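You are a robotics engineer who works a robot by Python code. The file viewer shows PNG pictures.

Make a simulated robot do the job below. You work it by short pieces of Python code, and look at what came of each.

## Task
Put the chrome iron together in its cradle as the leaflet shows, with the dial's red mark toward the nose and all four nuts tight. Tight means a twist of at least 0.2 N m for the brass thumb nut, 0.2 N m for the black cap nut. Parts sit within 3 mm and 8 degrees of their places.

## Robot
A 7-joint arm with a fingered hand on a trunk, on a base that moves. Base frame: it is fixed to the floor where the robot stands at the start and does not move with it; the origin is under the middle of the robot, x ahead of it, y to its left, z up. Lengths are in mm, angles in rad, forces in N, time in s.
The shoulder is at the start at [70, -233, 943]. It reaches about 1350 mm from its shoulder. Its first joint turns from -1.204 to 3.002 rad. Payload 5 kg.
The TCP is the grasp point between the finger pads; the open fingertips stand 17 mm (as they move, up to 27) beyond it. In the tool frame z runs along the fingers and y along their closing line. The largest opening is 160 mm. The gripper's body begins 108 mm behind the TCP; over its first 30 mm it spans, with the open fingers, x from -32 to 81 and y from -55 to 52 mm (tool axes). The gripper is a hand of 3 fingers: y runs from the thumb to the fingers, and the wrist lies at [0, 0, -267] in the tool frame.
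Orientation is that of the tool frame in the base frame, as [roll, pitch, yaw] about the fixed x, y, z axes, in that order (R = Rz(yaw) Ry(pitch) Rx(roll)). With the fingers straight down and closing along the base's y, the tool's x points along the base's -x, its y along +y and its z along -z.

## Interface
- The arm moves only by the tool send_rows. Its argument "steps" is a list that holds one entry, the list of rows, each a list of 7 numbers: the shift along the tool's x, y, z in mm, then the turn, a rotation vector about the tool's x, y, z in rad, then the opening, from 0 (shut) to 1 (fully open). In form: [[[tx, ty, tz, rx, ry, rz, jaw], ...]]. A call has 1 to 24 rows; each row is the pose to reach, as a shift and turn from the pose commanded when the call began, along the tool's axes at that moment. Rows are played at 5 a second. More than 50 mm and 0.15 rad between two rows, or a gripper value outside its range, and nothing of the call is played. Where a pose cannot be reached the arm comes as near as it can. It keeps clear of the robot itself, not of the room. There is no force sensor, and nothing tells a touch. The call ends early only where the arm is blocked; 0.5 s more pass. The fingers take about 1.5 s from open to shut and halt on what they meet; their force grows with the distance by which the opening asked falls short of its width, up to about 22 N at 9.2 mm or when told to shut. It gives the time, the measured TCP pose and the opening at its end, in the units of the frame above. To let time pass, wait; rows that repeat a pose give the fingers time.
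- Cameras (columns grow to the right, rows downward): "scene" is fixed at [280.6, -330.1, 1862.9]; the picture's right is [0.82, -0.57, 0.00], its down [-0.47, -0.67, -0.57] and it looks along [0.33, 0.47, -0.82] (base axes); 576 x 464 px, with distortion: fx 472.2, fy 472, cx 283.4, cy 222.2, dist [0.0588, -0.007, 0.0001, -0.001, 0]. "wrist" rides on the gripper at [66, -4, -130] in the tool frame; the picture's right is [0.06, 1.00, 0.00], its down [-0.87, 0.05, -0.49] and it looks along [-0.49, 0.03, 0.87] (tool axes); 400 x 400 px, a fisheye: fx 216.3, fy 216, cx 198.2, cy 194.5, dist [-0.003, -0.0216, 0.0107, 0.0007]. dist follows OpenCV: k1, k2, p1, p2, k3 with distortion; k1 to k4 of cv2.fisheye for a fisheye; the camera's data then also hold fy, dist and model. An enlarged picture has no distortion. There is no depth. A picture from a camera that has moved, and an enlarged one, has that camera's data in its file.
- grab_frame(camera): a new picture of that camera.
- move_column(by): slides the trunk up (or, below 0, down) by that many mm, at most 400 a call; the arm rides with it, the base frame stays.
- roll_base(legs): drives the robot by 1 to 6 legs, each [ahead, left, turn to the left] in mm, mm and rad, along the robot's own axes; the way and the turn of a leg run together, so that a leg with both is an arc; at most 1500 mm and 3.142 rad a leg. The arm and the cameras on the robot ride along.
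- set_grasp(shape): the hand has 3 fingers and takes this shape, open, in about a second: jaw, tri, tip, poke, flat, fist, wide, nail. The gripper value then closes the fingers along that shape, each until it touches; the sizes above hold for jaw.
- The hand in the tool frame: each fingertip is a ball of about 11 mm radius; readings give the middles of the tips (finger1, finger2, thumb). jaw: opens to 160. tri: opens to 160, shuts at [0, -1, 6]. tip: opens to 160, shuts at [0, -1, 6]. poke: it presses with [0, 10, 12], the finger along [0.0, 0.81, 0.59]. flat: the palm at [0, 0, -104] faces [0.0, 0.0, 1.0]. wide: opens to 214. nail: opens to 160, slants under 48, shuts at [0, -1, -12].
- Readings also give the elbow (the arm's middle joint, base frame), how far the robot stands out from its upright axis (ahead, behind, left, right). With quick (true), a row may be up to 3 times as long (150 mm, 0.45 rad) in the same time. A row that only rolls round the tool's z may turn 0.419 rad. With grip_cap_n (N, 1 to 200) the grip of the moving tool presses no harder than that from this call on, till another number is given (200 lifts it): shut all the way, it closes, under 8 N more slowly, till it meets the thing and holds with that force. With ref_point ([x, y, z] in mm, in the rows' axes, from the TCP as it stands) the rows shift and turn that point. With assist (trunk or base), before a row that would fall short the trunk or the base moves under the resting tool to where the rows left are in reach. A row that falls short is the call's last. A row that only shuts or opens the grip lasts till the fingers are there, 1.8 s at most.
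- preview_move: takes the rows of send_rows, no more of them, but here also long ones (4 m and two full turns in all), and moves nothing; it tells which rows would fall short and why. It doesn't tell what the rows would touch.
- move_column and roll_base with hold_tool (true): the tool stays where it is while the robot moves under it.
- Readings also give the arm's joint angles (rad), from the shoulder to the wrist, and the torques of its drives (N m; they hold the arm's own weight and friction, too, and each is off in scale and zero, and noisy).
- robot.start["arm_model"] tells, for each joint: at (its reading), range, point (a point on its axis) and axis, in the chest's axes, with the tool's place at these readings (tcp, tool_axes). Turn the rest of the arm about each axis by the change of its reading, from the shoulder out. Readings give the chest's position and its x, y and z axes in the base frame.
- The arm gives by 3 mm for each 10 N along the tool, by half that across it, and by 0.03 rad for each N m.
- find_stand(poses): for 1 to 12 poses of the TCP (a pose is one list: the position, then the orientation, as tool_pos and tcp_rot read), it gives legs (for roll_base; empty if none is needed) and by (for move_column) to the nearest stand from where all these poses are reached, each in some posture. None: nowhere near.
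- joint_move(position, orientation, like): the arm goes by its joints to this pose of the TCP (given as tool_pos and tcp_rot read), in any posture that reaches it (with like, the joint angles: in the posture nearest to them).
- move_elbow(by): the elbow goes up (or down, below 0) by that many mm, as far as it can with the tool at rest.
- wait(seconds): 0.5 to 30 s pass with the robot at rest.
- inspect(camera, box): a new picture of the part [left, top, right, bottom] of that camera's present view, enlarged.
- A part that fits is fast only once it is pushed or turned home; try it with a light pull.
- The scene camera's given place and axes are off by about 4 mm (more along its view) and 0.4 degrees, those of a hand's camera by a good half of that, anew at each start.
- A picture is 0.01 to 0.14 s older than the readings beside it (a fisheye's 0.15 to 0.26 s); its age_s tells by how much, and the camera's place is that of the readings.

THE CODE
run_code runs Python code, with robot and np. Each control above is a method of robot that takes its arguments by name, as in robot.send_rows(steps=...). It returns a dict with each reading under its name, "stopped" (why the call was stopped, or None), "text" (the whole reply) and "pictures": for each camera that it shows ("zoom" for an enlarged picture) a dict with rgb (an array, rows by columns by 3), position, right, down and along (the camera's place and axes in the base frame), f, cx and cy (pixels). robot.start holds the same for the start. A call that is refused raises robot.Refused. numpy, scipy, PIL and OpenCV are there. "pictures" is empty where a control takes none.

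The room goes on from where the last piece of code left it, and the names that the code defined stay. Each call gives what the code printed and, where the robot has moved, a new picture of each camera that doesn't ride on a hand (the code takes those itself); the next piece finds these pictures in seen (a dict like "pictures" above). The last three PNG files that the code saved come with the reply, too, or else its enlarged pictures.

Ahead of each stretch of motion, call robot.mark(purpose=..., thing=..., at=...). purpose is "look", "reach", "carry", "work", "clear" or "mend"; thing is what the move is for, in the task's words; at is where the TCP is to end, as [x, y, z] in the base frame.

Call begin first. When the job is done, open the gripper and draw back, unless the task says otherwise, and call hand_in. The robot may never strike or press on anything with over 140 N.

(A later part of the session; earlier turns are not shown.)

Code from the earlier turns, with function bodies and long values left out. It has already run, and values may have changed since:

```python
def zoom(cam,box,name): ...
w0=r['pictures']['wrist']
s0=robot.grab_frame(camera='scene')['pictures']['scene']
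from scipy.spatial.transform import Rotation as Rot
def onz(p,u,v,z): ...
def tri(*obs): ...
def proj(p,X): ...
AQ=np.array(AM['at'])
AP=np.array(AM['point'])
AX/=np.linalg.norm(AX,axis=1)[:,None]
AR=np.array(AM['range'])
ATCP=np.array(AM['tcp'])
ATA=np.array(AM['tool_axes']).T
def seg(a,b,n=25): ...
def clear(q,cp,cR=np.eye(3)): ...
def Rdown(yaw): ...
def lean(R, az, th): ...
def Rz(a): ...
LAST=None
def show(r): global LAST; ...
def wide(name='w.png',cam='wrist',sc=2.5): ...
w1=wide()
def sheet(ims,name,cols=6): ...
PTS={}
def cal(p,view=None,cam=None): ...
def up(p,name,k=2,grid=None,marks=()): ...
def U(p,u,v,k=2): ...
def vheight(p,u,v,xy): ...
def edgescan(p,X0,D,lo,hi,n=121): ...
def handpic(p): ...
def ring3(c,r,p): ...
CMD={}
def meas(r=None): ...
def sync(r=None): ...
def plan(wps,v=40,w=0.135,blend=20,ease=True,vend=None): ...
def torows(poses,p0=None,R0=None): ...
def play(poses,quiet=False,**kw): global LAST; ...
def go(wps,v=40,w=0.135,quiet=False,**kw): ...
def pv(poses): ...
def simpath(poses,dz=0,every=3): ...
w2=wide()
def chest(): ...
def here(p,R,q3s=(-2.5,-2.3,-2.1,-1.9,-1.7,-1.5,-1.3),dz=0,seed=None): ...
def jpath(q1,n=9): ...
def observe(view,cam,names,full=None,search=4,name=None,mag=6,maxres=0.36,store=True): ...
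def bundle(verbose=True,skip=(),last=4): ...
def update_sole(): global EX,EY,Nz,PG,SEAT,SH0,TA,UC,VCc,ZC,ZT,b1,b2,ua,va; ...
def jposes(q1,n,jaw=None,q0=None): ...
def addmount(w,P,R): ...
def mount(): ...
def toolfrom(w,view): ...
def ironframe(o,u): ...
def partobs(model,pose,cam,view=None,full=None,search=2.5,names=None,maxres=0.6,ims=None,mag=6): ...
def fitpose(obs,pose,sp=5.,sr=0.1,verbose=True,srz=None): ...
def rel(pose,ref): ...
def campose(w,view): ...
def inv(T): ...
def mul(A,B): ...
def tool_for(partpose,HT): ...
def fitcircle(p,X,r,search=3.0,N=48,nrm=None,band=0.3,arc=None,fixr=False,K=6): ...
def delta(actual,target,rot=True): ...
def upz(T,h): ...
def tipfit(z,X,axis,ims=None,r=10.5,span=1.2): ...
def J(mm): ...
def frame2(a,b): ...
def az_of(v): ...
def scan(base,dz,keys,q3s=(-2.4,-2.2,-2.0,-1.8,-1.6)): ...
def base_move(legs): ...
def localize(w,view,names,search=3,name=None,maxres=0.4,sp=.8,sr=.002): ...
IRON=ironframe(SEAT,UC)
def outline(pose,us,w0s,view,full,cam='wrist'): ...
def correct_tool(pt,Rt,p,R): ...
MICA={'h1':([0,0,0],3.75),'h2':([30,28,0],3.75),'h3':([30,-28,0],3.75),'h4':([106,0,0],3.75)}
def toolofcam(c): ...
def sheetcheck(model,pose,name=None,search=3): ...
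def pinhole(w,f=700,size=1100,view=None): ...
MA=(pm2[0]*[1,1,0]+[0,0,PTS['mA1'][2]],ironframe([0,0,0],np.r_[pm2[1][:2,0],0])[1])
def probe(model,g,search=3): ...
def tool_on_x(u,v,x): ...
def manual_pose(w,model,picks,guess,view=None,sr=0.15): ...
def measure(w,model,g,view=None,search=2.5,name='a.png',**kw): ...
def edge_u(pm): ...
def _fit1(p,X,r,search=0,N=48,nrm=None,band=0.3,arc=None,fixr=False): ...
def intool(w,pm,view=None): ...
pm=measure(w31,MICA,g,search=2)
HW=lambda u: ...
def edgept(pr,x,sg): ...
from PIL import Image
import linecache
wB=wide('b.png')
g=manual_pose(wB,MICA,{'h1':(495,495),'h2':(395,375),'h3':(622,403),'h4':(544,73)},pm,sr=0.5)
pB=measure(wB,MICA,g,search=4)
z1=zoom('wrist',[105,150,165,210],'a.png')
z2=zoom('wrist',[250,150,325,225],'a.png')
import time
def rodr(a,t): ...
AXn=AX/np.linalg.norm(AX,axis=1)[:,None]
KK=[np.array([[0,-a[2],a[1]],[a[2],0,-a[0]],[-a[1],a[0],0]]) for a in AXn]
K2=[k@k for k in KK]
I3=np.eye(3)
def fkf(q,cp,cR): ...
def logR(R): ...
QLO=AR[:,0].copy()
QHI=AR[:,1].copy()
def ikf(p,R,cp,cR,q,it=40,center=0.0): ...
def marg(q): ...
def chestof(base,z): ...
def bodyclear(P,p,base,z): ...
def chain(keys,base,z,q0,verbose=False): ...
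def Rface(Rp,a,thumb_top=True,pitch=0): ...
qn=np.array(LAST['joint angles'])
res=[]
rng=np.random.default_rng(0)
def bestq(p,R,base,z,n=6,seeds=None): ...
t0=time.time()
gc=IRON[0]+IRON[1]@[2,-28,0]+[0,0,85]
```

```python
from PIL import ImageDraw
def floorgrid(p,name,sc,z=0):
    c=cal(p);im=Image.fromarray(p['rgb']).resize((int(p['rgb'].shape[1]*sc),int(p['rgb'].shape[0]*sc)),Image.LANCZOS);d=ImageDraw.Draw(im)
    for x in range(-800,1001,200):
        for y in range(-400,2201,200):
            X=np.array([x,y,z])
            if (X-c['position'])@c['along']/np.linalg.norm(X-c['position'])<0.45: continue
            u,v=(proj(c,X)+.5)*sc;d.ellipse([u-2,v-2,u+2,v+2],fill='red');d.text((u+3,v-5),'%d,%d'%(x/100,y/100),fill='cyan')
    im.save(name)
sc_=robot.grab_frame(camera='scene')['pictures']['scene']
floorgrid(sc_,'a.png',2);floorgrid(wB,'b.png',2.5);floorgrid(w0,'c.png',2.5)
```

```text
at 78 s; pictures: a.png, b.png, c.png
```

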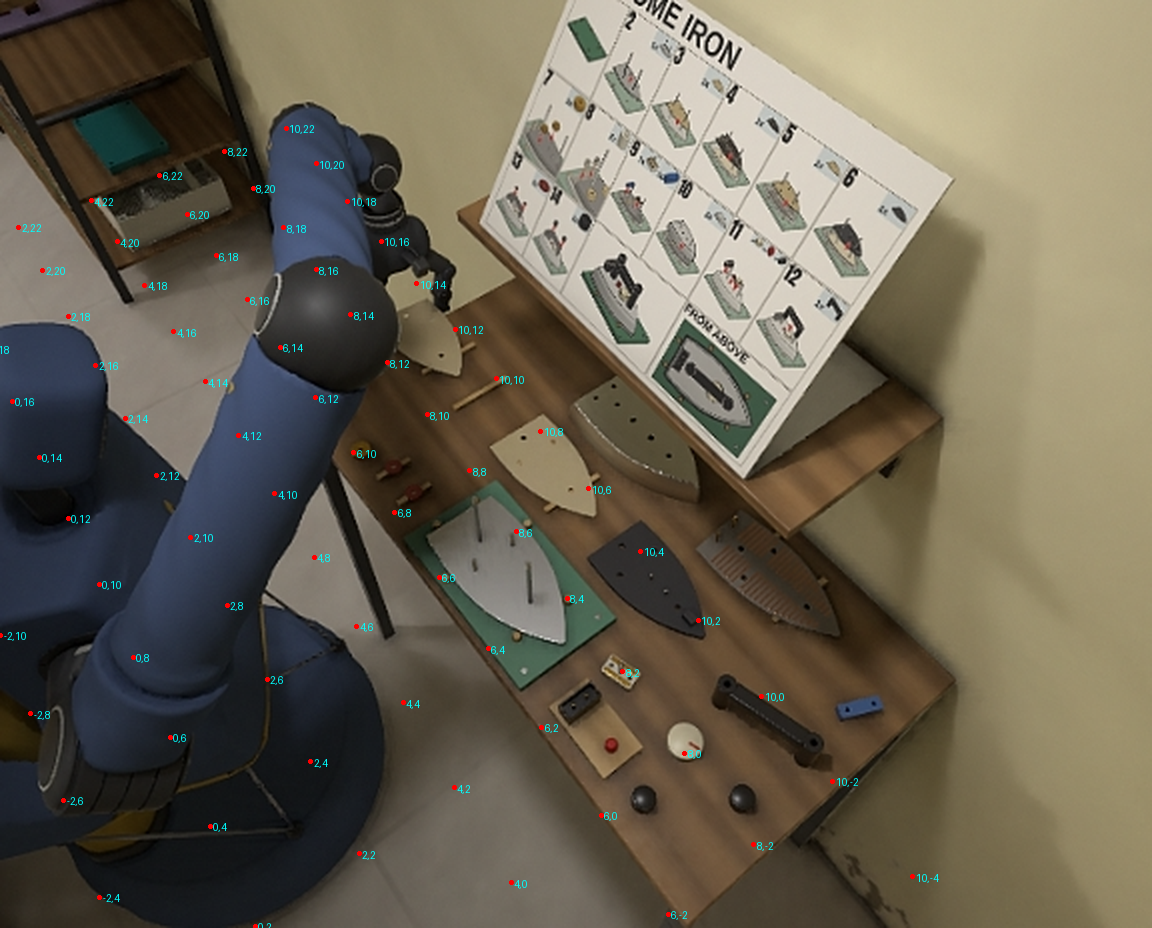

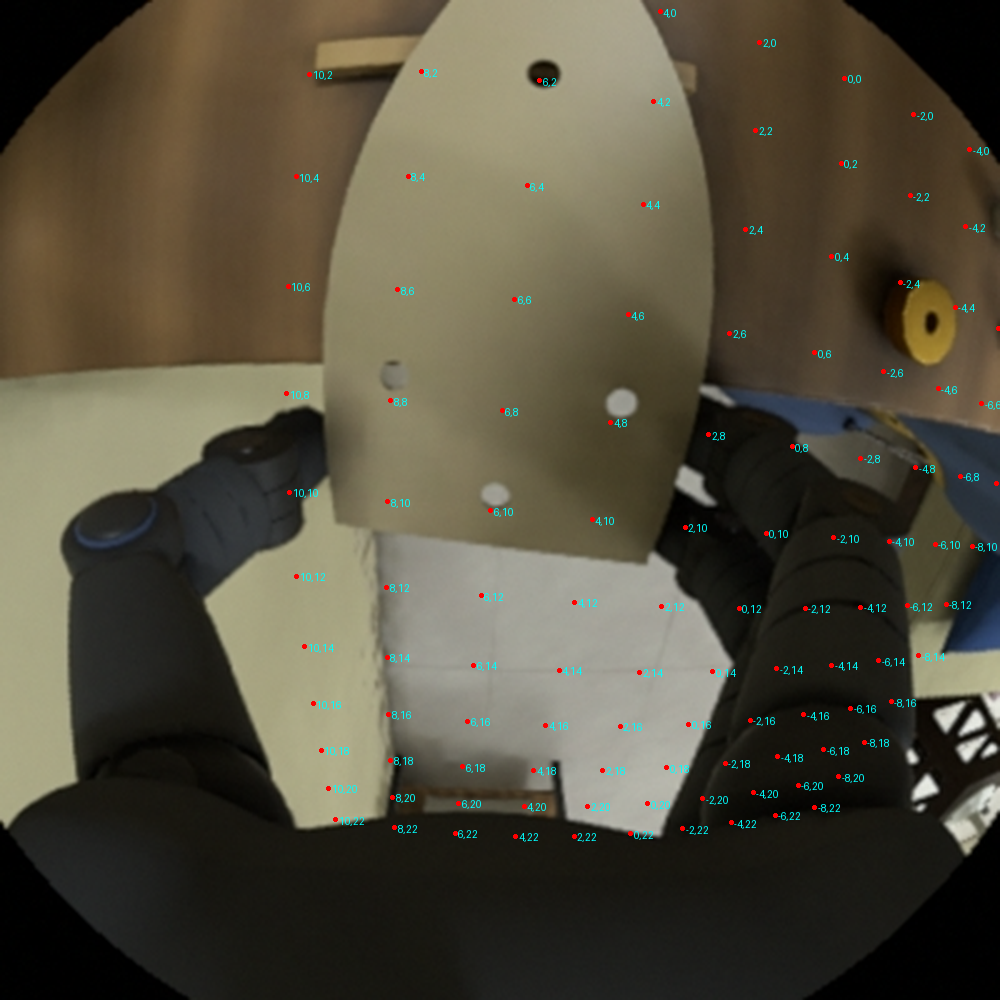

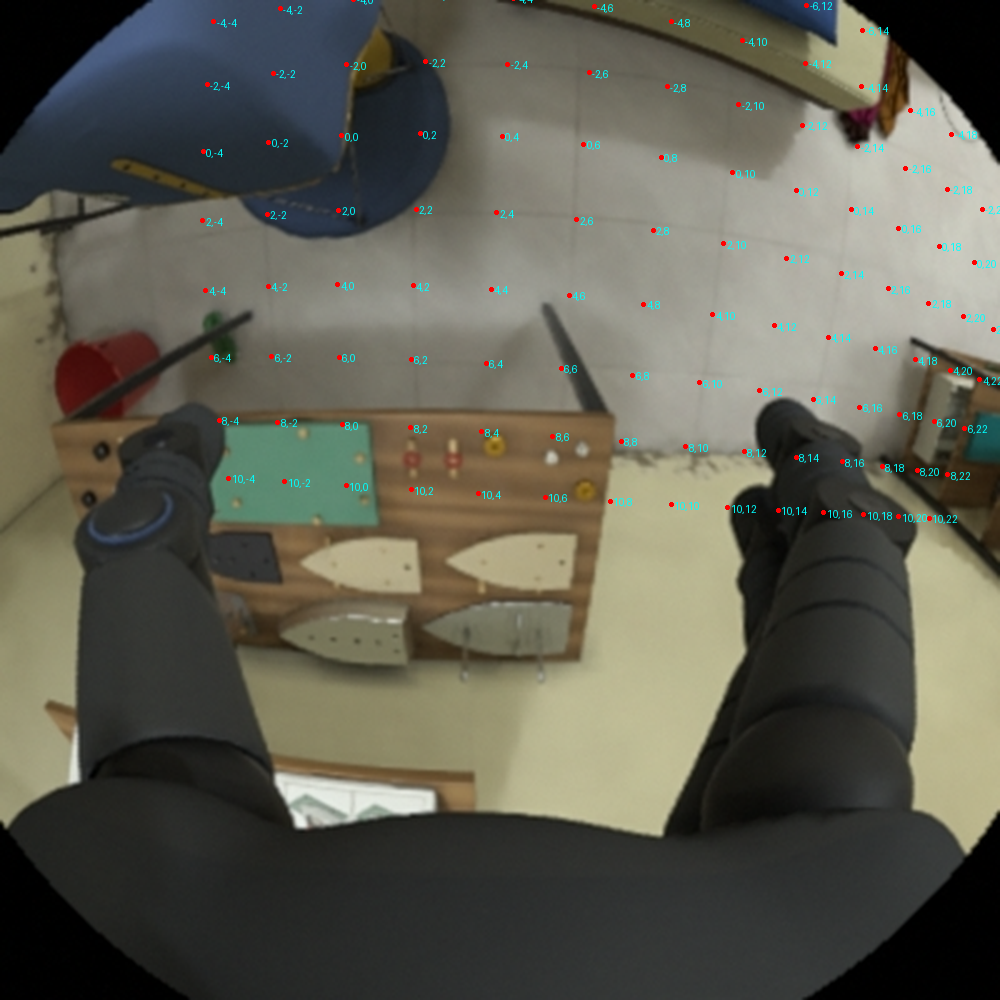

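```python
floorgrid(w1,'a.png',2.5);floorgrid(w2,'b.png',2.5)
zb=zoom('wrist',[290,130,400,330],'c.png')
print(w0['position'],w1['position'],w2['position'],wB['position'])
```

```text
[ 200.4  395.6 1388.7] [ 473.4  594.4 1390. ] [ 473.2  593.7 1118.8] [650.7 545.7 932.3]
at 78 s; pictures: a.png, b.png, c.png
```

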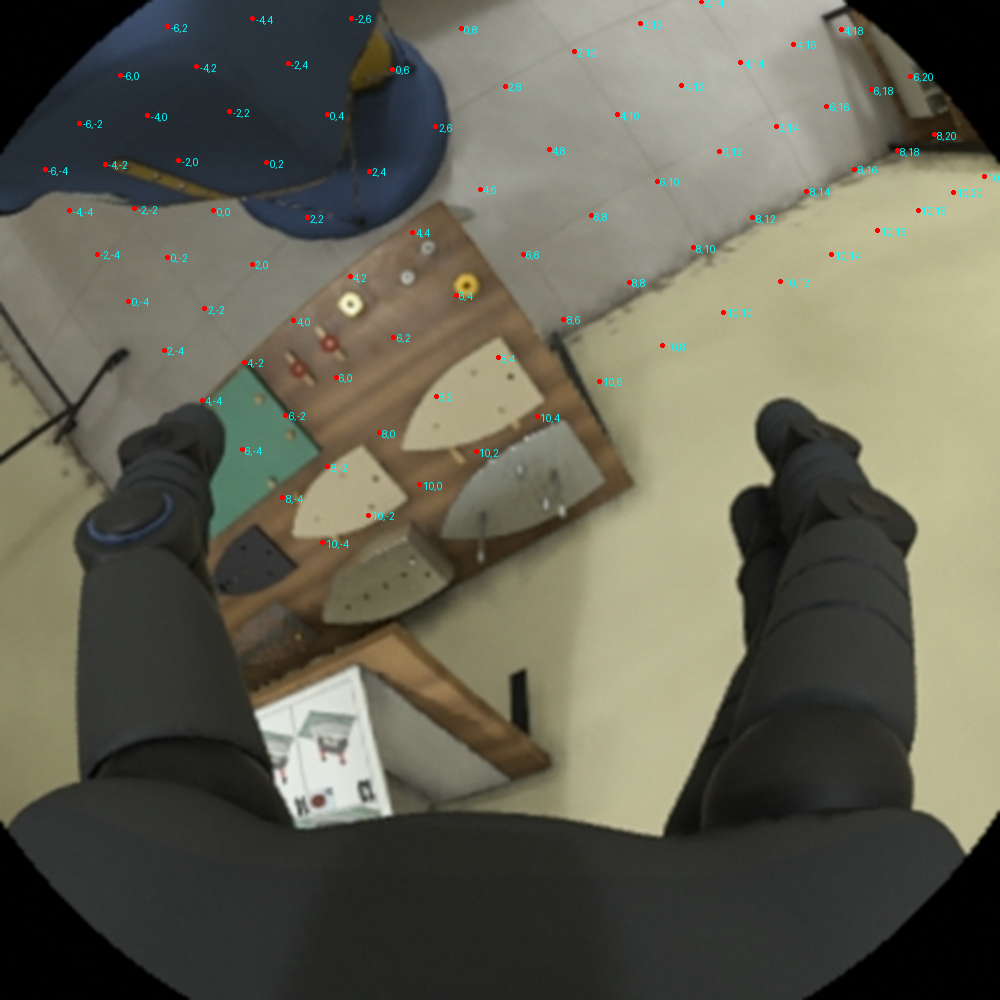

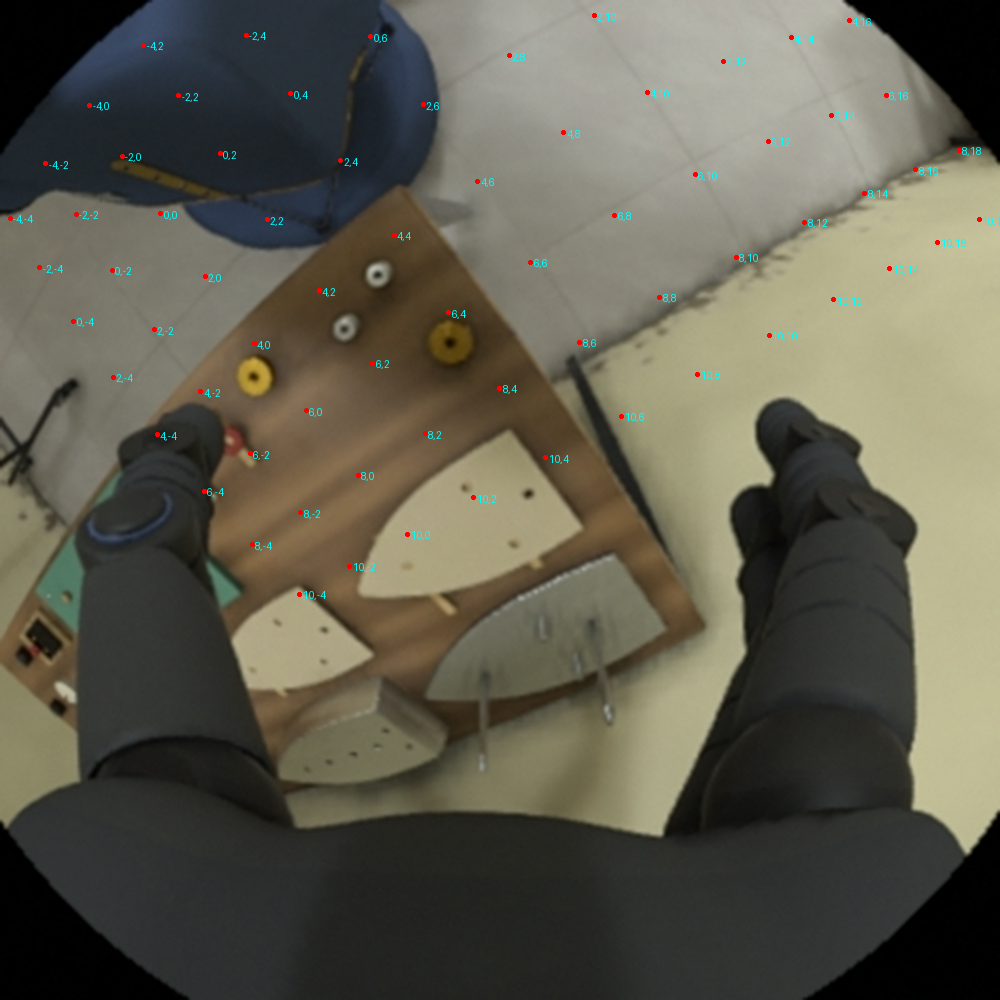

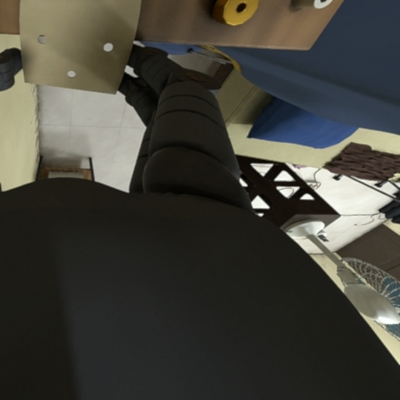

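```python
def px(w,u,v,view=None): return (cal(w,view),(u+.5)/2.5-.5,(v+.5)/2.5-.5)
print(tri(px(w0,837,45),px(wB,942,655)))
for z in (300,400,450,500):
    print(z,[onz(*px(w0,u,v),z).round()[:2].tolist() for u,v in [(878,105),(840,110),(700,52),(545,0),(837,45),(700,0)]])
```

```text
(array([-317.87, 1068.44,  367.83]), [1.74, 1.74])
300 [[-242.0, 1237.0], [-186.0, 1126.0], [-212.0, 779.0], [-271.0, 461.0], [-352.0, 1111.0], [-343.0, 774.0]]
400 [[-201.0, 1160.0], [-150.0, 1059.0], [-175.0, 744.0], [-228.0, 456.0], [-302.0, 1045.0], [-294.0, 739.0]]
450 [[-181.0, 1121.0], [-133.0, 1026.0], [-156.0, 726.0], [-206.0, 453.0], [-276.0, 1013.0], [-269.0, 722.0]]
500 [[-161.0, 1083.0], [-115.0, 992.0], [-137.0, 709.0], [-184.0, 450.0], [-251.0, 980.0], [-244.0, 705.0]]
at 78 s; pictures: none, as the robot has not moved
```

```python
res=[];t0=time.time()
for a,tt in ((-8,False),(-25,True),(-25,False)):
    Ra=Rface(MA[1],np.radians(a),tt);Rc=Rface(IRON[1],np.radians(a),tt);ga=pB[0]+MA[1]@[2,-28,0];gc=IRON[0]+IRON[1]@[2,-28,0]
    keys=[('pre',(ga-60*Ra[:,2],Ra)),('pinch',(ga,Ra)),('up',(ga+[-40,-100,130],Ra)),('over',(gc+[0,0,115],Rc)),('low',(gc+[0,0,70],Rc))]
    for bx,by in [(170,900),(170,1050),(170,1200),(300,1100),(300,1250)]:
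      for h in (-0.6,-1.1,-1.6):
        for z in (700,1000,1300):
            base=(bx,by,h);m,q=bestq(*keys[1][1],base,z,2,[qn])
            if m<0: continue
            wv,qs=chain(keys,base,z,q);res.append((round(float(wv),2),a,tt,base,z,q))
res.sort(key=lambda r:-r[0]);print(time.time()-t0)
for r_ in res[:25]: print(r_)
```

```text
14.418330669403076
(0.62, -8, False, (170, 1200, -1.1), 1300, array([ 0.71,  0.65, -1.51,  1.8 ,  0.39, -0.  ,  0.82]))
(0.6, -8, False, (300, 1250, -1.1), 1300, array([ 0.72,  0.87, -1.55,  1.86,  0.43,  0.14,  0.89]))
(0.56, -8, False, (300, 1100, -1.6), 1300, array([ 0.65,  0.45, -1.57,  1.88,  0.08,  0.08,  0.67]))
(0.53, -25, False, (170, 1200, -1.1), 1300, array([ 0.6 ,  0.57, -1.5 ,  1.85,  0.66, -0.26,  0.63]))
(0.49, -8, False, (170, 1050, -1.6), 1300, array([ 0.61,  0.23, -1.6 ,  1.79,  0.12, -0.04,  0.6 ]))
(0.49, -25, True, (300, 1250, -1.6), 1300, array([ 0.92,  0.35, -1.87,  1.73,  0.54, -0.11, -2.26]))
(0.49, -25, False, (300, 1250, -1.6), 1300, array([ 0.68,  0.38, -1.53,  1.74,  0.27, -0.05,  0.72]))
(0.48, -25, False, (300, 1250, -1.1), 1300, array([ 0.61,  0.81, -1.54,  1.94,  0.67, -0.15,  0.74]))
(0.47, -25, True, (170, 1200, -1.1), 1300, array([ 0.67,  0.57, -1.59,  1.85,  0.72, -0.28, -2.48]))
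(0.46, -8, False, (300, 1250, -1.6), 1000, array([ 0.7 ,  0.28, -0.87,  1.98, -0.6 , -0.12,  0.95]))
(0.44, -8, False, (300, 1250, -0.6), 1300, array([-0.4 ,  0.28,  0.41,  2.  , -0.7 ,  0.16,  0.39]))
(0.42, -8, False, (170, 1200, -0.6), 1300, array([-0.27,  0.59, -0.18,  2.  , -0.08,  0.04,  0.5 ]))
(0.42, -8, False, (170, 1200, -1.6), 1000, array([ 1.02,  0.22, -1.39,  1.93, -0.13, -0.23,  1.08]))
(0.4, -8, False, (170, 1050, -1.1), 1300, array([ 0.57,  0.6 , -1.55,  1.96,  0.49, -0.14,  0.59]))
(0.4, -8, False, (300, 1250, -1.6), 700, array([ 1.38,  0.38, -1.09,  2.04, -0.45, -0.14,  1.6 ]))
(0.38, -8, False, (170, 1200, -1.6), 700, array([ 1.48,  0.17, -1.23,  1.97, -0.35, -0.31,  1.62]))
(0.38, -25, True, (170, 1200, -1.6), 1000, array([ 1.19,  0.17, -1.68,  2.01,  0.32, -0.63, -2.1 ]))
(0.38, -25, True, (170, 1200, -1.6), 1300, array([ 0.54,  0.17, -1.43,  1.65,  0.21, -0.13, -2.59]))
(0.38, -25, False, (170, 1200, -1.6), 1000, array([ 0.98,  0.17, -1.47,  2.02,  0.15, -0.61,  0.92]))
(0.37, -25, False, (170, 1200, -1.6), 1300, array([ 0.64,  0.17, -1.57,  1.65,  0.32, -0.15,  0.64]))
(0.35, -8, False, (300, 1100, -1.1), 1300, array([-0.22,  0.31, -0.28,  2.05, -0.6 , -0.01,  0.29]))
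(0.35, -25, False, (300, 1100, -1.6), 1300, array([ 0.52,  0.42, -1.59,  1.95,  0.37, -0.15,  0.5 ]))
(0.34, -25, True, (170, 1200, -0.6), 1300, array([ 0.34,  0.95, -1.35,  2.02,  1.04, -0.3 , -2.54]))
(0.34, -25, True, (300, 1250, -1.1), 1300, array([-0.07,  0.42, -0.44,  1.95, -0.16, -0.07, -2.78]))
(0.33, -25, True, (300, 1250, -0.6), 1300, array([ 0.09,  1.15, -1.2 ,  2.07,  1.05, -0.14, -2.43]))
at 78 s; pictures: none, as the robot has not moved
```

```python
def Rside(Rp,az=0.,pitch=0.):
    """thumb on top, fingers below; tool z along +v turned by az toward the heel, pitched down"""
    h=np.cos(az)*Rp[:,1]-np.sin(az)*Rp[:,0];n=Rp[:,2];z=np.cos(pitch)*h-np.sin(pitch)*n;y=-np.sin(pitch)*h-np.cos(pitch)*n
    return np.stack([np.cross(y,z),y,z],1)
D2R=np.pi/180
ga=pB[0]+MA[1]@[8,-25,0];gc=IRON[0]+IRON[1]@[8,-25,0]
res=[];t0=time.time()
for bx,by in [(86,462),(100,600),(150,750),(170,900),(170,1050)]:
  for h in (-0.356,-0.7,-1.0,-1.3):
    for z in (806,1000,1200):
        base=(bx,by,h)
        m1,q1=bestq(ga,Rside(MA[1],0,33*D2R),base,z,1,[qn]);m2,q2=bestq(gc+[0,0,55],Rside(IRON[1],0,10*D2R),base,z,1,[qn])
        m3,q3=bestq(gc+[0,0,110],Rside(IRON[1],0,10*D2R),base,z,0,[qn if q2 is None else q2])
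        res.append((base,z,round(float(m1),2),round(float(min(m2,m3)),2),q1,q2))
for r_ in sorted(res,key=lambda r:-min(r[2],r[3]))[:14]: print(r_)
print([r_[:4] for r_ in res[:6]])
```

```text
((170, 1050, -1.3), 1200, 0.4, 0.71, array([ 1.2 ,  0.39, -1.65,  2.11, -0.43, -0.56, -1.72]), array([ 1.4 ,  0.62, -1.86,  1.51,  0.15,  0.43, -1.78]))
((170, 1050, -1.3), 806, 0.32, 0.83, array([ 2.08,  0.37, -1.64,  2.19, -0.56, -0.16, -0.9 ]), array([ 1.84,  0.68, -1.74,  1.62, -0.09,  0.45, -1.42]))
((170, 1050, -1.3), 1000, 0.28, 0.76, array([ 1.76,  0.34, -1.77,  2.23, -0.46, -0.43, -1.18]), array([ 1.63,  0.68, -1.8 ,  1.63,  0.02,  0.4 , -1.61]))
((170, 900, -1.3), 1200, 0.26, 0.61, array([ 0.65,  0.22, -1.24,  2.25, -0.84, -0.94, -1.87]), array([ 1.36,  0.7 , -1.85,  1.85,  0.13,  0.17, -1.88]))
((170, 1050, -1.0), 1200, 0.26, 0.73, array([ 0.94,  0.69, -1.35,  2.25, -0.52, -0.69, -1.77]), array([ 1.36,  1.02, -1.84,  1.68,  0.18,  0.37, -1.81]))
((150, 750, -1.3), 1200, 0.23, 0.35, array([ 0.42,  0.07, -1.39,  2.29, -0.56, -1.23, -2.22]), array([ 1.26,  0.69, -1.83,  2.11,  0.13, -0.11, -1.99]))
((170, 1050, -1.0), 806, 0.17, 0.72, array([ 2.13,  0.66, -1.69,  2.34, -0.69, -0.22, -0.79]), array([ 1.89,  1.09, -1.75,  1.79, -0.2 ,  0.38, -1.46]))
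((170, 900, -1.3), 806, 0.16, 0.55, array([ 2.19,  0.19, -1.55,  2.35, -0.67, -0.33, -0.56]), array([ 1.86,  0.76, -1.68,  1.96, -0.14,  0.19, -1.37]))
((150, 750, -1.0), 1200, 0.14, 0.21, array([ 1.33,  0.08, -1.98,  2.37, -0.34, -1.32, -1.24]), array([ 1.14,  1.04, -1.75,  2.24,  0.2 , -0.16, -2.06]))
((150, 750, -1.3), 806, 0.14, 0.28, array([ 2.42, -0.07, -1.45,  2.38, -0.74, -0.41, -0.17]), array([ 1.86,  0.73, -1.61,  2.23, -0.2 , -0.1 , -1.28]))
((170, 900, -1.0), 1200, 0.13, 0.46, array([ 1.25,  0.48, -1.87,  2.38, -0.16, -1.01, -1.66]), array([ 1.29,  1.08, -1.82,  2.  ,  0.18,  0.12, -1.92]))
((170, 900, -1.3), 1000, 0.13, 0.55, array([ 1.59,  0.13, -1.53,  2.39, -0.88, -0.72, -0.88]), array([ 0.91,  0.56, -0.73,  1.95, -0.8 ,  0.02, -1.93]))
((170, 1050, -0.7), 1200, 0.13, 0.65, array([ 0.96,  1.04, -1.47,  2.39, -0.25, -0.75, -1.77]), array([ 1.32,  1.41, -1.87,  1.81,  0.28,  0.35, -1.81]))
((170, 1050, -1.0), 1000, 0.13, 0.7, array([ 1.78,  0.66, -1.8 ,  2.38, -0.54, -0.54, -1.1 ]), array([ 1.64,  1.09, -1.8 ,  1.81, -0.01,  0.33, -1.64]))
[((86, 462, -0.356), 806, 0.04, -9.0), ((86, 462, -0.356), 1000, -0.3, -9.0), ((86, 462, -0.356), 1200, 0.08, -0.25), ((86, 462, -0.7), 806, -0.07, -0.26), ((86, 462, -0.7), 1000, -9.0, -0.29), ((86, 462, -0.7), 1200, -9.0, -0.15)]
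at 78 s; pictures: none, as the robot has not moved
```

```python
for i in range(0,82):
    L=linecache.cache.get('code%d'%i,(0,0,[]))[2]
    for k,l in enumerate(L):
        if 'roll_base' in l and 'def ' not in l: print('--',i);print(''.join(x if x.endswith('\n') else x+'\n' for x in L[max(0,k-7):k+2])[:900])
print(robot.find_stand(poses=[[*map(float,ga),*map(float,Rot.from_matrix(Rside(MA[1],0,33*D2R)).as_euler('xyz'))],[*map(float,gc+[0,0,55]),*map(float,Rot.from_matrix(Rside(IRON[1],0,10*D2R)).as_euler('xyz'))]])['text'])
```

```text
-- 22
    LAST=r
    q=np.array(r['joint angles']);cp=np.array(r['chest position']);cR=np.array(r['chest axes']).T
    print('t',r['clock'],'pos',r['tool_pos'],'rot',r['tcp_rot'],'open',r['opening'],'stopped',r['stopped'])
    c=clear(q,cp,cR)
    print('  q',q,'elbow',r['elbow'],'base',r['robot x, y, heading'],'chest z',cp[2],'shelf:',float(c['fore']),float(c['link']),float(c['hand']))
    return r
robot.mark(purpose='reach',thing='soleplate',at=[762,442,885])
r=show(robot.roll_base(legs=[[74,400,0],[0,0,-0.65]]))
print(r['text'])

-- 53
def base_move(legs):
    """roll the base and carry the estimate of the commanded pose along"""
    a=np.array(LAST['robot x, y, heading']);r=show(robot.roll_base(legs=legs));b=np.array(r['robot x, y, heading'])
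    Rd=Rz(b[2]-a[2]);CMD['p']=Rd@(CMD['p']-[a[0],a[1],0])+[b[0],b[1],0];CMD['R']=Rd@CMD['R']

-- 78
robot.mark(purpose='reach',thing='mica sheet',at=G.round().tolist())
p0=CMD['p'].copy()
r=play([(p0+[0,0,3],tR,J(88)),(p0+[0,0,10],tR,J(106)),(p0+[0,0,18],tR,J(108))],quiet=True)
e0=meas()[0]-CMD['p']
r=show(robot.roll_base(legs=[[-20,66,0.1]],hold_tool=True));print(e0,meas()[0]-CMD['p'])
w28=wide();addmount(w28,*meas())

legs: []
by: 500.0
at 78 s; pictures: scene
```

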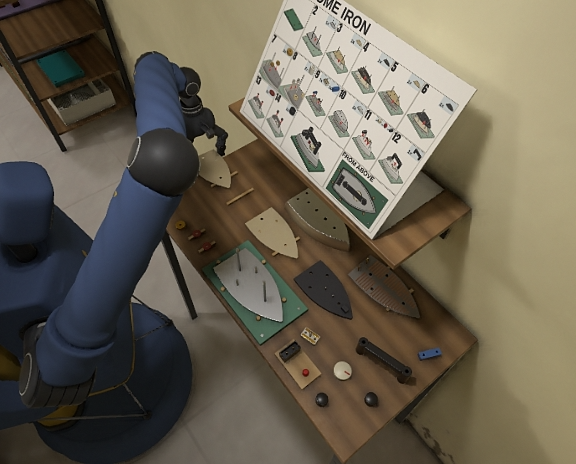

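```python
for base in [(86,462,-0.356),(86,462,-0.7),(86,550,-0.6)]:
  for z in (1306,1420,1540):
    m1,q1=bestq(ga,Rside(MA[1],0,33*D2R),base,z,3,[qn]);m2,q2=bestq(gc+[0,0,55],Rside(IRON[1],0,10*D2R),base,z,3,[qn])
    m3,q3=bestq(gc+[0,0,110],Rside(IRON[1],0,10*D2R),base,z,2,[qn if q2 is None else q2])
    el=fkf(q3,*chestof(base,z))[2][3].round() if q3 is not None else None
    print(base,z,'%.2f %.2f %.2f'%(m1,m2,m3),q1,q3,el)
```

```text
(86, 462, -0.356) 1306 0.18 -0.01 -0.07 [ 0.87  0.02 -1.79  2.07 -0.66 -1.83 -0.96] [-0.66  0.25 -0.12  2.58 -0.2  -0.47 -2.96] [-263.  201.  852.]
(86, 462, -0.356) 1420 0.19 0.16 0.08 [ 0.95 -0.07 -2.02  1.89 -0.8  -1.73 -0.55] [ 0.03  0.93 -1.36  2.36  0.97 -0.27 -2.92] [ -63. -189. 1057.]
(86, 462, -0.356) 1540 0.02 0.24 0.24 [ 1.01 -0.24 -2.32  1.66 -0.78 -1.58 -0.23] [ 0.14  0.87 -1.54  2.1   1.05 -0.16 -2.76] [ -21. -180. 1154.]
(86, 462, -0.7) 1306 0.02 0.12 0.03 [ 0.91 -0.24 -1.92  1.98 -0.78 -1.68 -0.88] [ 0.44  0.8  -1.56  2.49  0.75 -0.57 -2.89] [-118. -164.  929.]
(86, 462, -0.7) 1420 -0.13 0.26 0.20 [ 1.06 -0.39 -2.23  1.81 -0.7  -1.55 -0.55] [ 0.51  0.78 -1.78  2.28  0.85 -0.38 -2.8 ] [ -95. -173. 1047.]
(86, 462, -0.7) 1540 -0.24 -0.24 -0.01 [ 1.05 -0.5  -2.57  1.62 -0.16 -1.44 -0.75] [ 2.97  2.52  2.2   2.06  0.26 -0.11 -2.91] [-250.   45. 1069.]
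(86, 550, -0.6) 1306 0.23 0.13 0.04 [ 1.   -0.03 -1.9   2.11 -0.76 -1.66 -0.84] [ 0.71  1.04 -1.8   2.48  0.83 -0.47 -2.65] [ -87. -179. 1063.]
(86, 550, -0.6) 1420 0.03 0.34 0.24 [ 1.15 -0.23 -2.23  1.93 -0.87 -1.57 -0.32] [ 0.37  0.99 -1.51  2.28  0.71 -0.29 -2.65] [-138. -122. 1104.]
(86, 550, -0.6) 1540 -0.15 0.30 0.35 [ 1.18 -0.41 -2.6   1.73 -0.33 -1.46 -0.45] [ 0.11  0.87 -1.26  2.04  0.58 -0.1  -2.65] [-174.  -49. 1157.]
at 78 s; pictures: none, as the robot has not moved
```

```python
EL=ironframe(PTS['el1'],np.r_[(PTS['el4']-PTS['el1'])[:2],0]);MB=ironframe(PTS['mB1'],np.r_[(PTS['mB4']-PTS['mB1'])[:2],0])
def bestq2(p,R,base,z,q0,n=3):
    cp,cR=chestof(base,z);best=(-9,None,0,0)
    for k in range(n):
        q=q0.copy();q[2]+=[0,-0.5,0.5,-0.8][k];q[0]+=[0,0.3,-0.3,0.5][k]
        q,e=ikf(np.array(p,float),R,cp,cR,q,it=40,center=0.3 if k==0 else 0.03)
        if e>1: continue
        c=clear(q,cp,cR);cl=min(c['fore']-55,c['link']-45);m=marg(q).min();s=min(m,0.15+cl/100)
        if s>best[0]: best=(s,q,m,cl)
    return best
azn=az_of(EL[1][:,0])
KEYS={'Apick':(ga,Rside(MA[1],0,33*D2R),(806,1000,1150)),'place':(gc+[0,0,55],Rside(IRON[1],0,10*D2R),(806,1000,1150)),'over':(gc+[0,0,110],Rside(IRON[1],0,10*D2R),(806,1000,1150)),
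 'Epin':(np.array([788,42,826.]),lean(Rdown(azn+16*D2R),azn+np.pi+16*D2R,45*D2R),(650,806)),
 'Epin2':(np.array([788,132,858.]),lean(Rdown(azn+16*D2R),azn+np.pi+16*D2R,45*D2R),(650,806)),
 'Eface':(np.array([760,60,826.]),Rside(EL[1],0,35*D2R),(650,806)),
 'Bflip':(np.array([685,245,820.]),lean(Rside(MB[1],0,84*D2R),np.pi/2,22*D2R),(650,806)),
 'Bpinch':(np.array([685,245,865.]),Rside(MB[1],0,50*D2R),(650,806))}
q00=np.array([2.0,0.4,-1.6,2.0,-0.4,0.0,-1.0])
for base in [(150,700,-1.0),(150,700,-1.3),(190,800,-1.0),(190,800,-1.3),(190,900,-1.0),(190,900,-1.3)]:
    print(base,' '.join('%s:%s'%(k,'/'.join('%.2f'%bestq2(p,R,base,z,q00)[0] for z in zs)) for k,(p,R,zs) in KEYS.items()))
```

```text
(150, 700, -1.0) Apick:0.05/-0.11/-0.29 place:0.05/0.04/0.14 over:0.09/0.02/0.09 Epin:0.16/0.00 Epin2:0.02/-0.25 Eface:0.72/0.77 Bflip:0.05/-0.02 Bpinch:0.54/0.54
(150, 700, -1.3) Apick:0.13/-0.16/0.01 place:0.20/0.19/0.28 over:0.23/0.17/0.24 Epin:-0.12/-0.09 Epin2:-0.14/-0.18 Eface:0.38/0.41 Bflip:-0.06/-0.06 Bpinch:0.37/0.38
(190, 800, -1.0) Apick:-0.04/-0.09/0.01 place:0.19/0.17/0.27 over:0.22/0.16/0.22 Epin:0.20/-0.02 Epin2:-0.03/-0.30 Eface:0.77/0.83 Bflip:-0.02/-0.09 Bpinch:0.55/0.59
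(190, 800, -1.3) Apick:0.07/0.02/0.12 place:0.33/0.32/0.41 over:0.37/0.31/0.37 Epin:-0.04/-0.03 Epin2:-0.06/-0.23 Eface:0.42/0.46 Bflip:0.01/-0.11 Bpinch:0.45/0.48
(190, 900, -1.0) Apick:-0.00/-0.05/0.05 place:0.38/0.36/0.45 over:0.41/0.35/0.41 Epin:0.21/0.02 Epin2:-0.02/-0.29 Eface:0.73/0.79 Bflip:-0.08/-0.16 Bpinch:0.55/0.62
(190, 900, -1.3) Apick:0.13/0.09/0.17 place:0.54/0.52/0.60 over:0.57/0.51/0.56 Epin:-0.09/0.00 Epin2:-0.06/-0.20 Eface:0.33/0.40 Bflip:-0.02/-0.16 Bpinch:0.43/0.49
at 78 s; pictures: none, as the robot has not moved
```

```python
robot.mark(purpose='mend',thing='mica sheet',at=[645,598,796])
r=show(robot.set_grasp(shape='jaw'));CMD['jaw']=1.0;print(r['fingertips'])
wC=wide('b.png')
g=(pB[0]+[0,0,-3],MA[1]@rodr([0,1,0],-5.9*D2R))
try:
    pC=measure(wC,MICA,g,search=5);print(pC[0],np.degrees(Rot.from_matrix(MA[1].T@pC[1]).as_rotvec()),edge_u(pC))
except Exception as e: print(e)
z1=zoom('wrist',[45,150,115,220],'c.png');z2=zoom('wrist',[280,145,350,215],'c.png');sheet([z1['rgb'],z2['rgb']],'c.png',2)
```

```text
t 79.4 pos [645.1, 597.7, 796.3] rot [3.136, -0.102, -1.533] open 159.9 stopped None
  q [ 2.5  -0.2  -1.74  1.68 -1.19  0.86 -0.03] elbow [429.2, 244.4, 1240.6] base [85.9, 461.6, -0.356] chest z 806.2 shelf: 154.0 222.0 223.0
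[[14.8, 89.1, 6.6], [-14.3, 89.5, 7.4], [0.6, -91.1, 5.9]]
fit n 4 res [0.5 0.7 0.9 0.6] sd [0.05 0.06 0.14] [0.27 0.35 0.07]
[641.84 608.42 797.98] [ 0.85 -5.54  1.76] 40.21428026564357
at 79 s; pictures: scene, b.png, a.png, c.png
```

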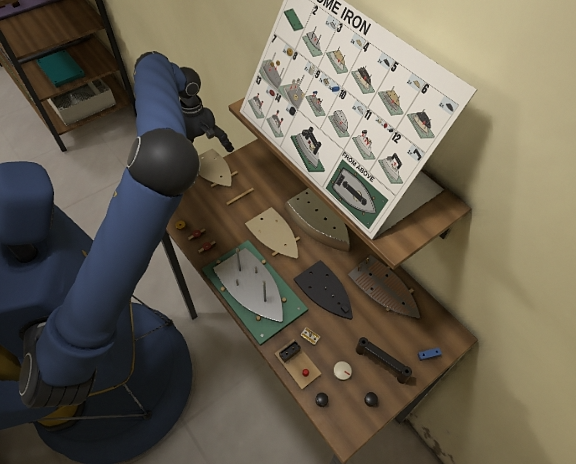

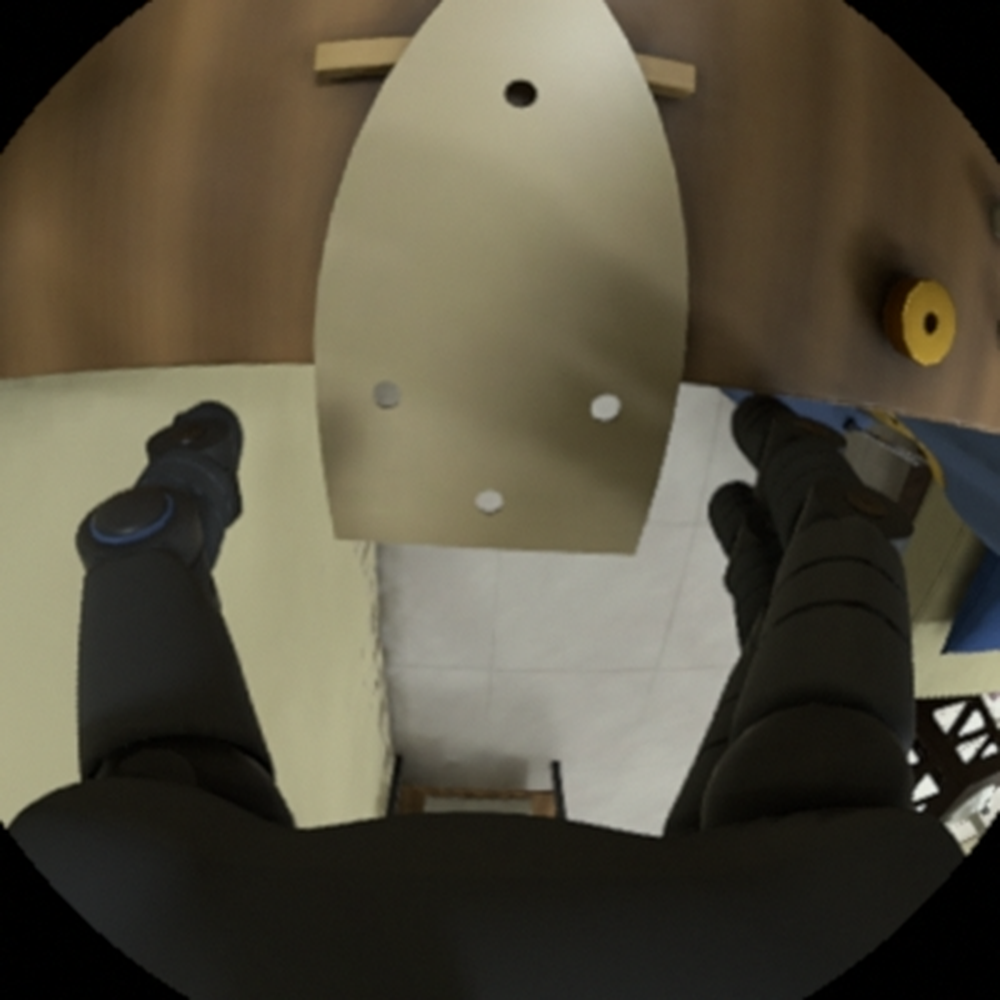

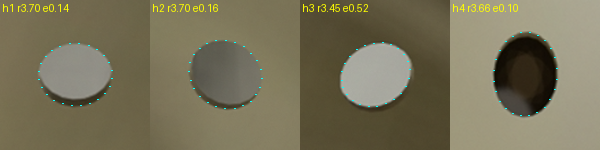

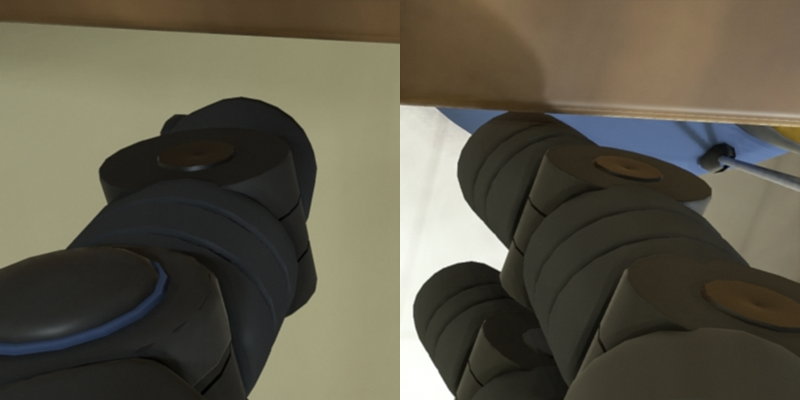

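```python
def twist(b0,b1):
    th=b1[2]-b0[2];d=Rz(-b0[2])[:2,:2]@(np.array(b1[:2])-b0[:2])
    if abs(th)>1e-6: d=Rz(-th/2)[:2,:2]@d*(th/2)/np.sin(th/2)
    return [float(d[0]),float(d[1]),float(th)]
def basenow(): return np.array(LAST['robot x, y, heading'])
def ride(p,R,b0,b1):
    Rd=Rz(b1[2]-b0[2]);return Rd@(p-[b0[0],b0[1],0])+[b1[0],b1[1],0],Rd@R
def simp(poses,q=None,base=None,z=None,every=2,w=0):
    q=np.array(LAST['joint angles']) if q is None else q
    cp,cR=chest() if base is None else chestof(base,z)
    for i,(p,R,j) in enumerate(poses):
        q,e=ikf(p,R,cp,cR,q,it=25)
        if every and (i%every==0 or i==len(poses)-1):
            c=clear(q,cp,cR);print(i,p.round(),q,'e%.1f m%.2f'%(e,marg(q).min()),float(c['fore']),float(c['link']),float(c['hand']),c['elbow'])
    return q
b0=basenow();B1=(130,730,-0.78);B2=(190,1020,-1.3)
p1=CMD['p']+[-25,15,85];R1=Rz(0.25)@lean(CMD['R'],np.pi,0.25)
ps=plan([(CMD['p']+[0,6,40],None,1.0),(p1,R1,J(120))],v=35)
q1=simp(ps)
for b in (B1,B2): print(twist(b0,b),ride(p1,R1,b0,b)[0])
p2,R2=ride(p1,R1,b0,B2)
ua=np.r_[pC[1][:2,0],0];PAh=ironframe(pC[0],ua)
Rp=Rside(pC[1],0,32*D2R);gp=pC[0]+pC[1]@[10,-25,-0.8]
sv_=dict(CMD);CMD.update(p=p2,R=R2,jaw=J(120))
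ps2=plan([(gp+pC[1]@[0,-60,30],Rp,J(60)),(gp+pC[1]@[0,-35,5],Rp,J(45),20),(gp,Rp,J(40),15)])
q2=simp(ps2,q1,B2,806)
CMD.update(p=gp,R=Rp)
ps3=plan([(gp+[0,0,70],None),(gp+[-60,-100,140],Rside(IRON[1],0,15*D2R)),(gc+[0,0,115],Rside(IRON[1],0,10*D2R)),(gc+[0,0,55],None)])
q3=simp(ps3,q2,B2,806,3)
CMD.update(sv_)
```

```text
0 [646. 606. 813.] [ 2.52 -0.21 -1.73  1.64 -1.19  0.89 -0.06] e0.0 m0.05 162.0 227.0 227.0 [ 423.  254. 1244.]
2 [634. 614. 857.] [ 2.6  -0.17 -1.68  1.69 -1.17  0.83 -0.1 ] e0.0 m0.09 208.0 230.0 229.0 [ 385.  244. 1272.]
4 [621. 618. 881.] [ 2.64 -0.12 -1.63  1.78 -1.12  0.72 -0.13] e0.0 m0.14 245.0 240.0 235.0 [ 356.  223. 1291.]
[-108.01696859779233, 251.86128813094874, -0.42400000000000004] [681.96 652.89 881.34]
[-353.89297324894187, 471.671404199255, -0.9440000000000001] [630.69 678.83 881.34]
0 [626. 674. 878.] [ 2.63 -0.08 -1.62  1.83 -1.09  0.65 -0.13] e0.0 m0.18 406.0 336.0 321.0 [ 137.  648. 1290.]
2 [609. 655. 865.] [ 2.56  0.06 -1.61  2.02 -0.97  0.4  -0.17] e0.0 m0.32 407.0 343.0 324.0 [  71.  596. 1278.]
4 [592. 637. 853.] [ 2.49  0.19 -1.62  2.18 -0.85  0.16 -0.3 ] e0.0 m0.33 413.0 357.0 331.0 [   6.  544. 1249.]
6 [575. 618. 840.] [ 2.37  0.33 -1.65  2.3  -0.71 -0.05 -0.53] e0.0 m0.22 424.0 379.0 343.0 [ -58.  487. 1196.]
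8 [559. 600. 827.] [ 2.22  0.48 -1.68  2.37 -0.54 -0.19 -0.86] e0.0 m0.15 444.0 405.0 356.0 [-121.  432. 1115.]
10 [582. 597. 804.] [ 2.16  0.44 -1.7   2.34 -0.51 -0.24 -0.92] e0.0 m0.17 426.0 398.0 362.0 [ -95.  415. 1096.]
12 [610. 597. 799.] [ 2.15  0.38 -1.7   2.3  -0.5  -0.26 -0.92] e0.0 m0.21 403.0 380.0 354.0 [ -64.  411. 1096.]
13 [617. 597. 798.] [ 2.15  0.37 -1.7   2.29 -0.5  -0.26 -0.92] e0.0 m0.22 397.0 375.0 351.0 [ -56.  411. 1096.]
0 [617. 597. 817.] [ 2.17  0.37 -1.69  2.28 -0.51 -0.23 -0.9 ] e0.0 m0.24 394.0 366.0 337.0 [ -61.  418. 1107.]
3 [589. 550. 901.] [ 2.15  0.53 -1.63  2.24 -0.43 -0.11 -0.97] e0.0 m0.27 416.0 355.0 267.0 [-147.  418. 1081.]
6 [550. 455. 937.] [ 2.03  0.69 -1.63  2.15 -0.27  0.02 -1.13] e0.0 m0.36 462.0 381.0 216.0 [-224.  409. 1008.]
9 [529. 342. 936.] [ 1.97  0.73 -1.66  1.97 -0.22  0.2  -1.26] e0.0 m0.54 491.0 407.0 225.0 [-243.  405.  975.]
12 [509. 229. 935.] [ 1.91  0.73 -1.68  1.76 -0.17  0.38 -1.35] e0.0 m0.75 518.0 436.0 241.0 [-239.  395.  952.]
15 [502. 194. 874.] [ 1.84  0.73 -1.72  1.71 -0.11  0.41 -1.42] e0.0 m0.80 544.0 468.0 295.0 [-237.  386.  919.]
at 79 s; pictures: none, as the robot has not moved
```

```python
sc_=robot.grab_frame(camera='scene')['pictures']['scene']
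for X in ([-240,395,500],[-240,395,950],[-300,395,950],[-120,430,1100],[-100,850,800]):
    print(X,'scene',proj(cal(s0),X).round(),'w0',(proj(cal(w0),X)*2.5).round(),'wC',(proj(cal(wC),X)*2.5).round())
zb=zoom('wrist',[310,60,400,240],'c.png')
Image.fromarray(w0['rgb'][0:110,90:400]).resize((1240,440),Image.LANCZOS).save('b.png')
```

```text
[-240, 395, 500] scene [-41. 425.] w0 [512. -30.] wC [1102.  330.]
[-240, 395, 950] scene [-179.  371.] w0 [ 526. -206.] wC [1413.  436.]
[-300, 395, 950] scene [-221.  391.] w0 [ 530. -245.] wC [1408.  444.]
[-120, 430, 1100] scene [-167.  285.] w0 [ 588. -229.] wC [1619.  532.]
[-100, 850, 800] scene [-92. 217.] w0 [878.  63.] wC [1096.  733.]
at 79 s; pictures: c.png, b.png
```

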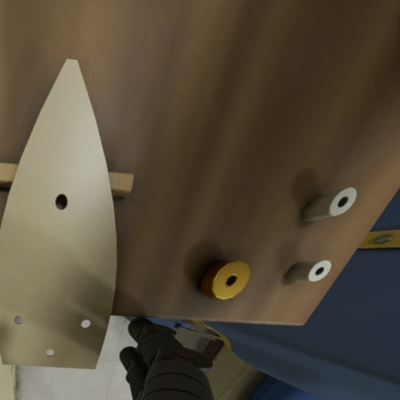

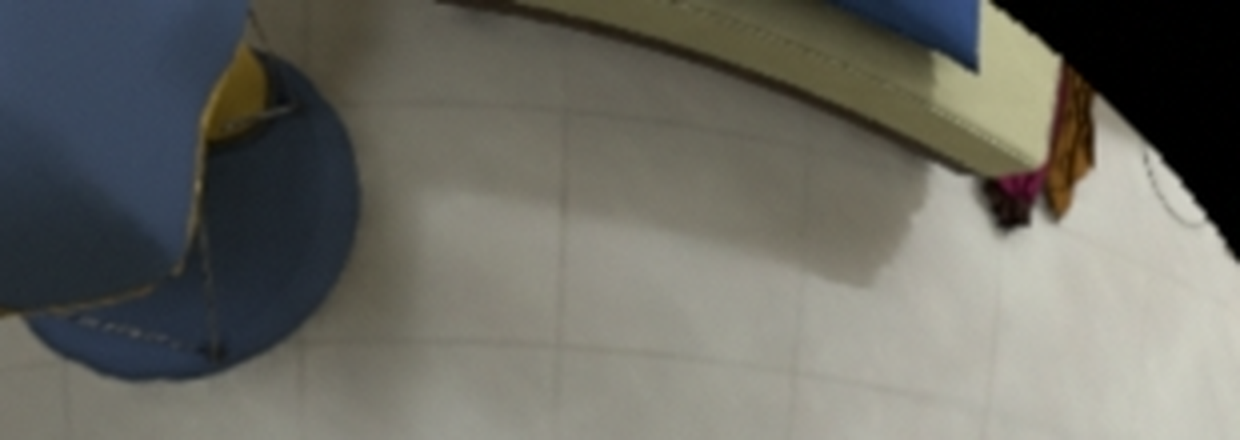

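```python
robot.mark(purpose='reach',thing='mica sheet',at=gp.round().tolist())
def column(dz,**kw):
    z0=LAST['chest position'][2];r=show(robot.move_column(by=dz,**kw))
    if not kw.get('hold_tool'): CMD['p']=CMD['p']+[0,0,r['chest position'][2]-z0]
    return r
r=column(200)
B1=(140,730,-0.78);B2=(215,1030,-1.3)
r=base_move([twist(basenow(),B1),twist(B1,B2)]);print(r['text'][:300])
```

```text
t 82.4 pos [645.5, 598.0, 996.4] rot [3.136, -0.102, -1.533] open 159.6 stopped None
  q [ 2.5  -0.2  -1.74  1.68 -1.18  0.86 -0.03] elbow [429.0, 248.6, 1439.6] base [85.9, 461.6, -0.356] chest z 1005.3 shelf: 263.0 247.0 201.0
t 86.4 pos [642.1, 650.6, 996.3] rot [3.138, -0.102, -2.509] open 159.6 stopped None
  q [ 2.5  -0.2  -1.74  1.68 -1.18  0.86 -0.03] elbow [228.3, 634.3, 1441.1] base [217.2, 1041.2, -1.324] chest z 1007.1 shelf: 369.0 284.0 248.0
  err [-9.29 -9.85  0.86]
clock: 86.4
tool_pos: [642.1, 650.6, 996.3]
tcp_rot: [3.138, -0.102, -2.509]
opening: 159.6
shape: jaw
fingertips: [[14.7, 90.9, 5.6], [-15.1, 90.7, 5.5], [0.4, -91.6, 5.5]]
joint angles: [2.505, -0.202, -1.735, 1.677, -1.183, 0.862, -0.026]
joint torques: [32.45, 22.54, 10.89, -14.32, -0.28, -0.08,
at 86 s; pictures: scene
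```

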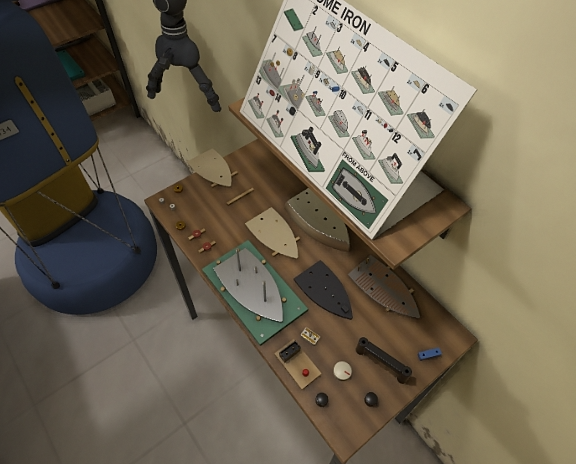

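```python
CMD['p']=meas()[0].copy()
z1=zoom('scene',[135,40,231,117],'z1.png')
z2=zoom('scene',[195,85,243,124],'z2.png');z3=zoom('scene',[135,68,183,107],'z3.png')
sheet([z2['rgb'],z3['rgb']],'z2.png',2)
ims=[];ob=partobs(MICA,pC,'scene',search=3,ims=ims);pS=fitpose(ob,pC,sp=np.array([5,5,.3]),sr=0.005);print(rel(pS,pC))
w=wide();print(LAST['chest position'])
```

```text
fit n 4 res [0.7 1.6 0.3 0.8] sd [0.13 0.27 0.3 ] [0.13 0.21 0.11]
(array([ 0.61,  1.69, -0.31]), array([-0.3 , -0.28,  0.09]))
[215.6, 1037.0, 1007.1]
at 86 s; pictures: z3.png, z2.png, w.png
```

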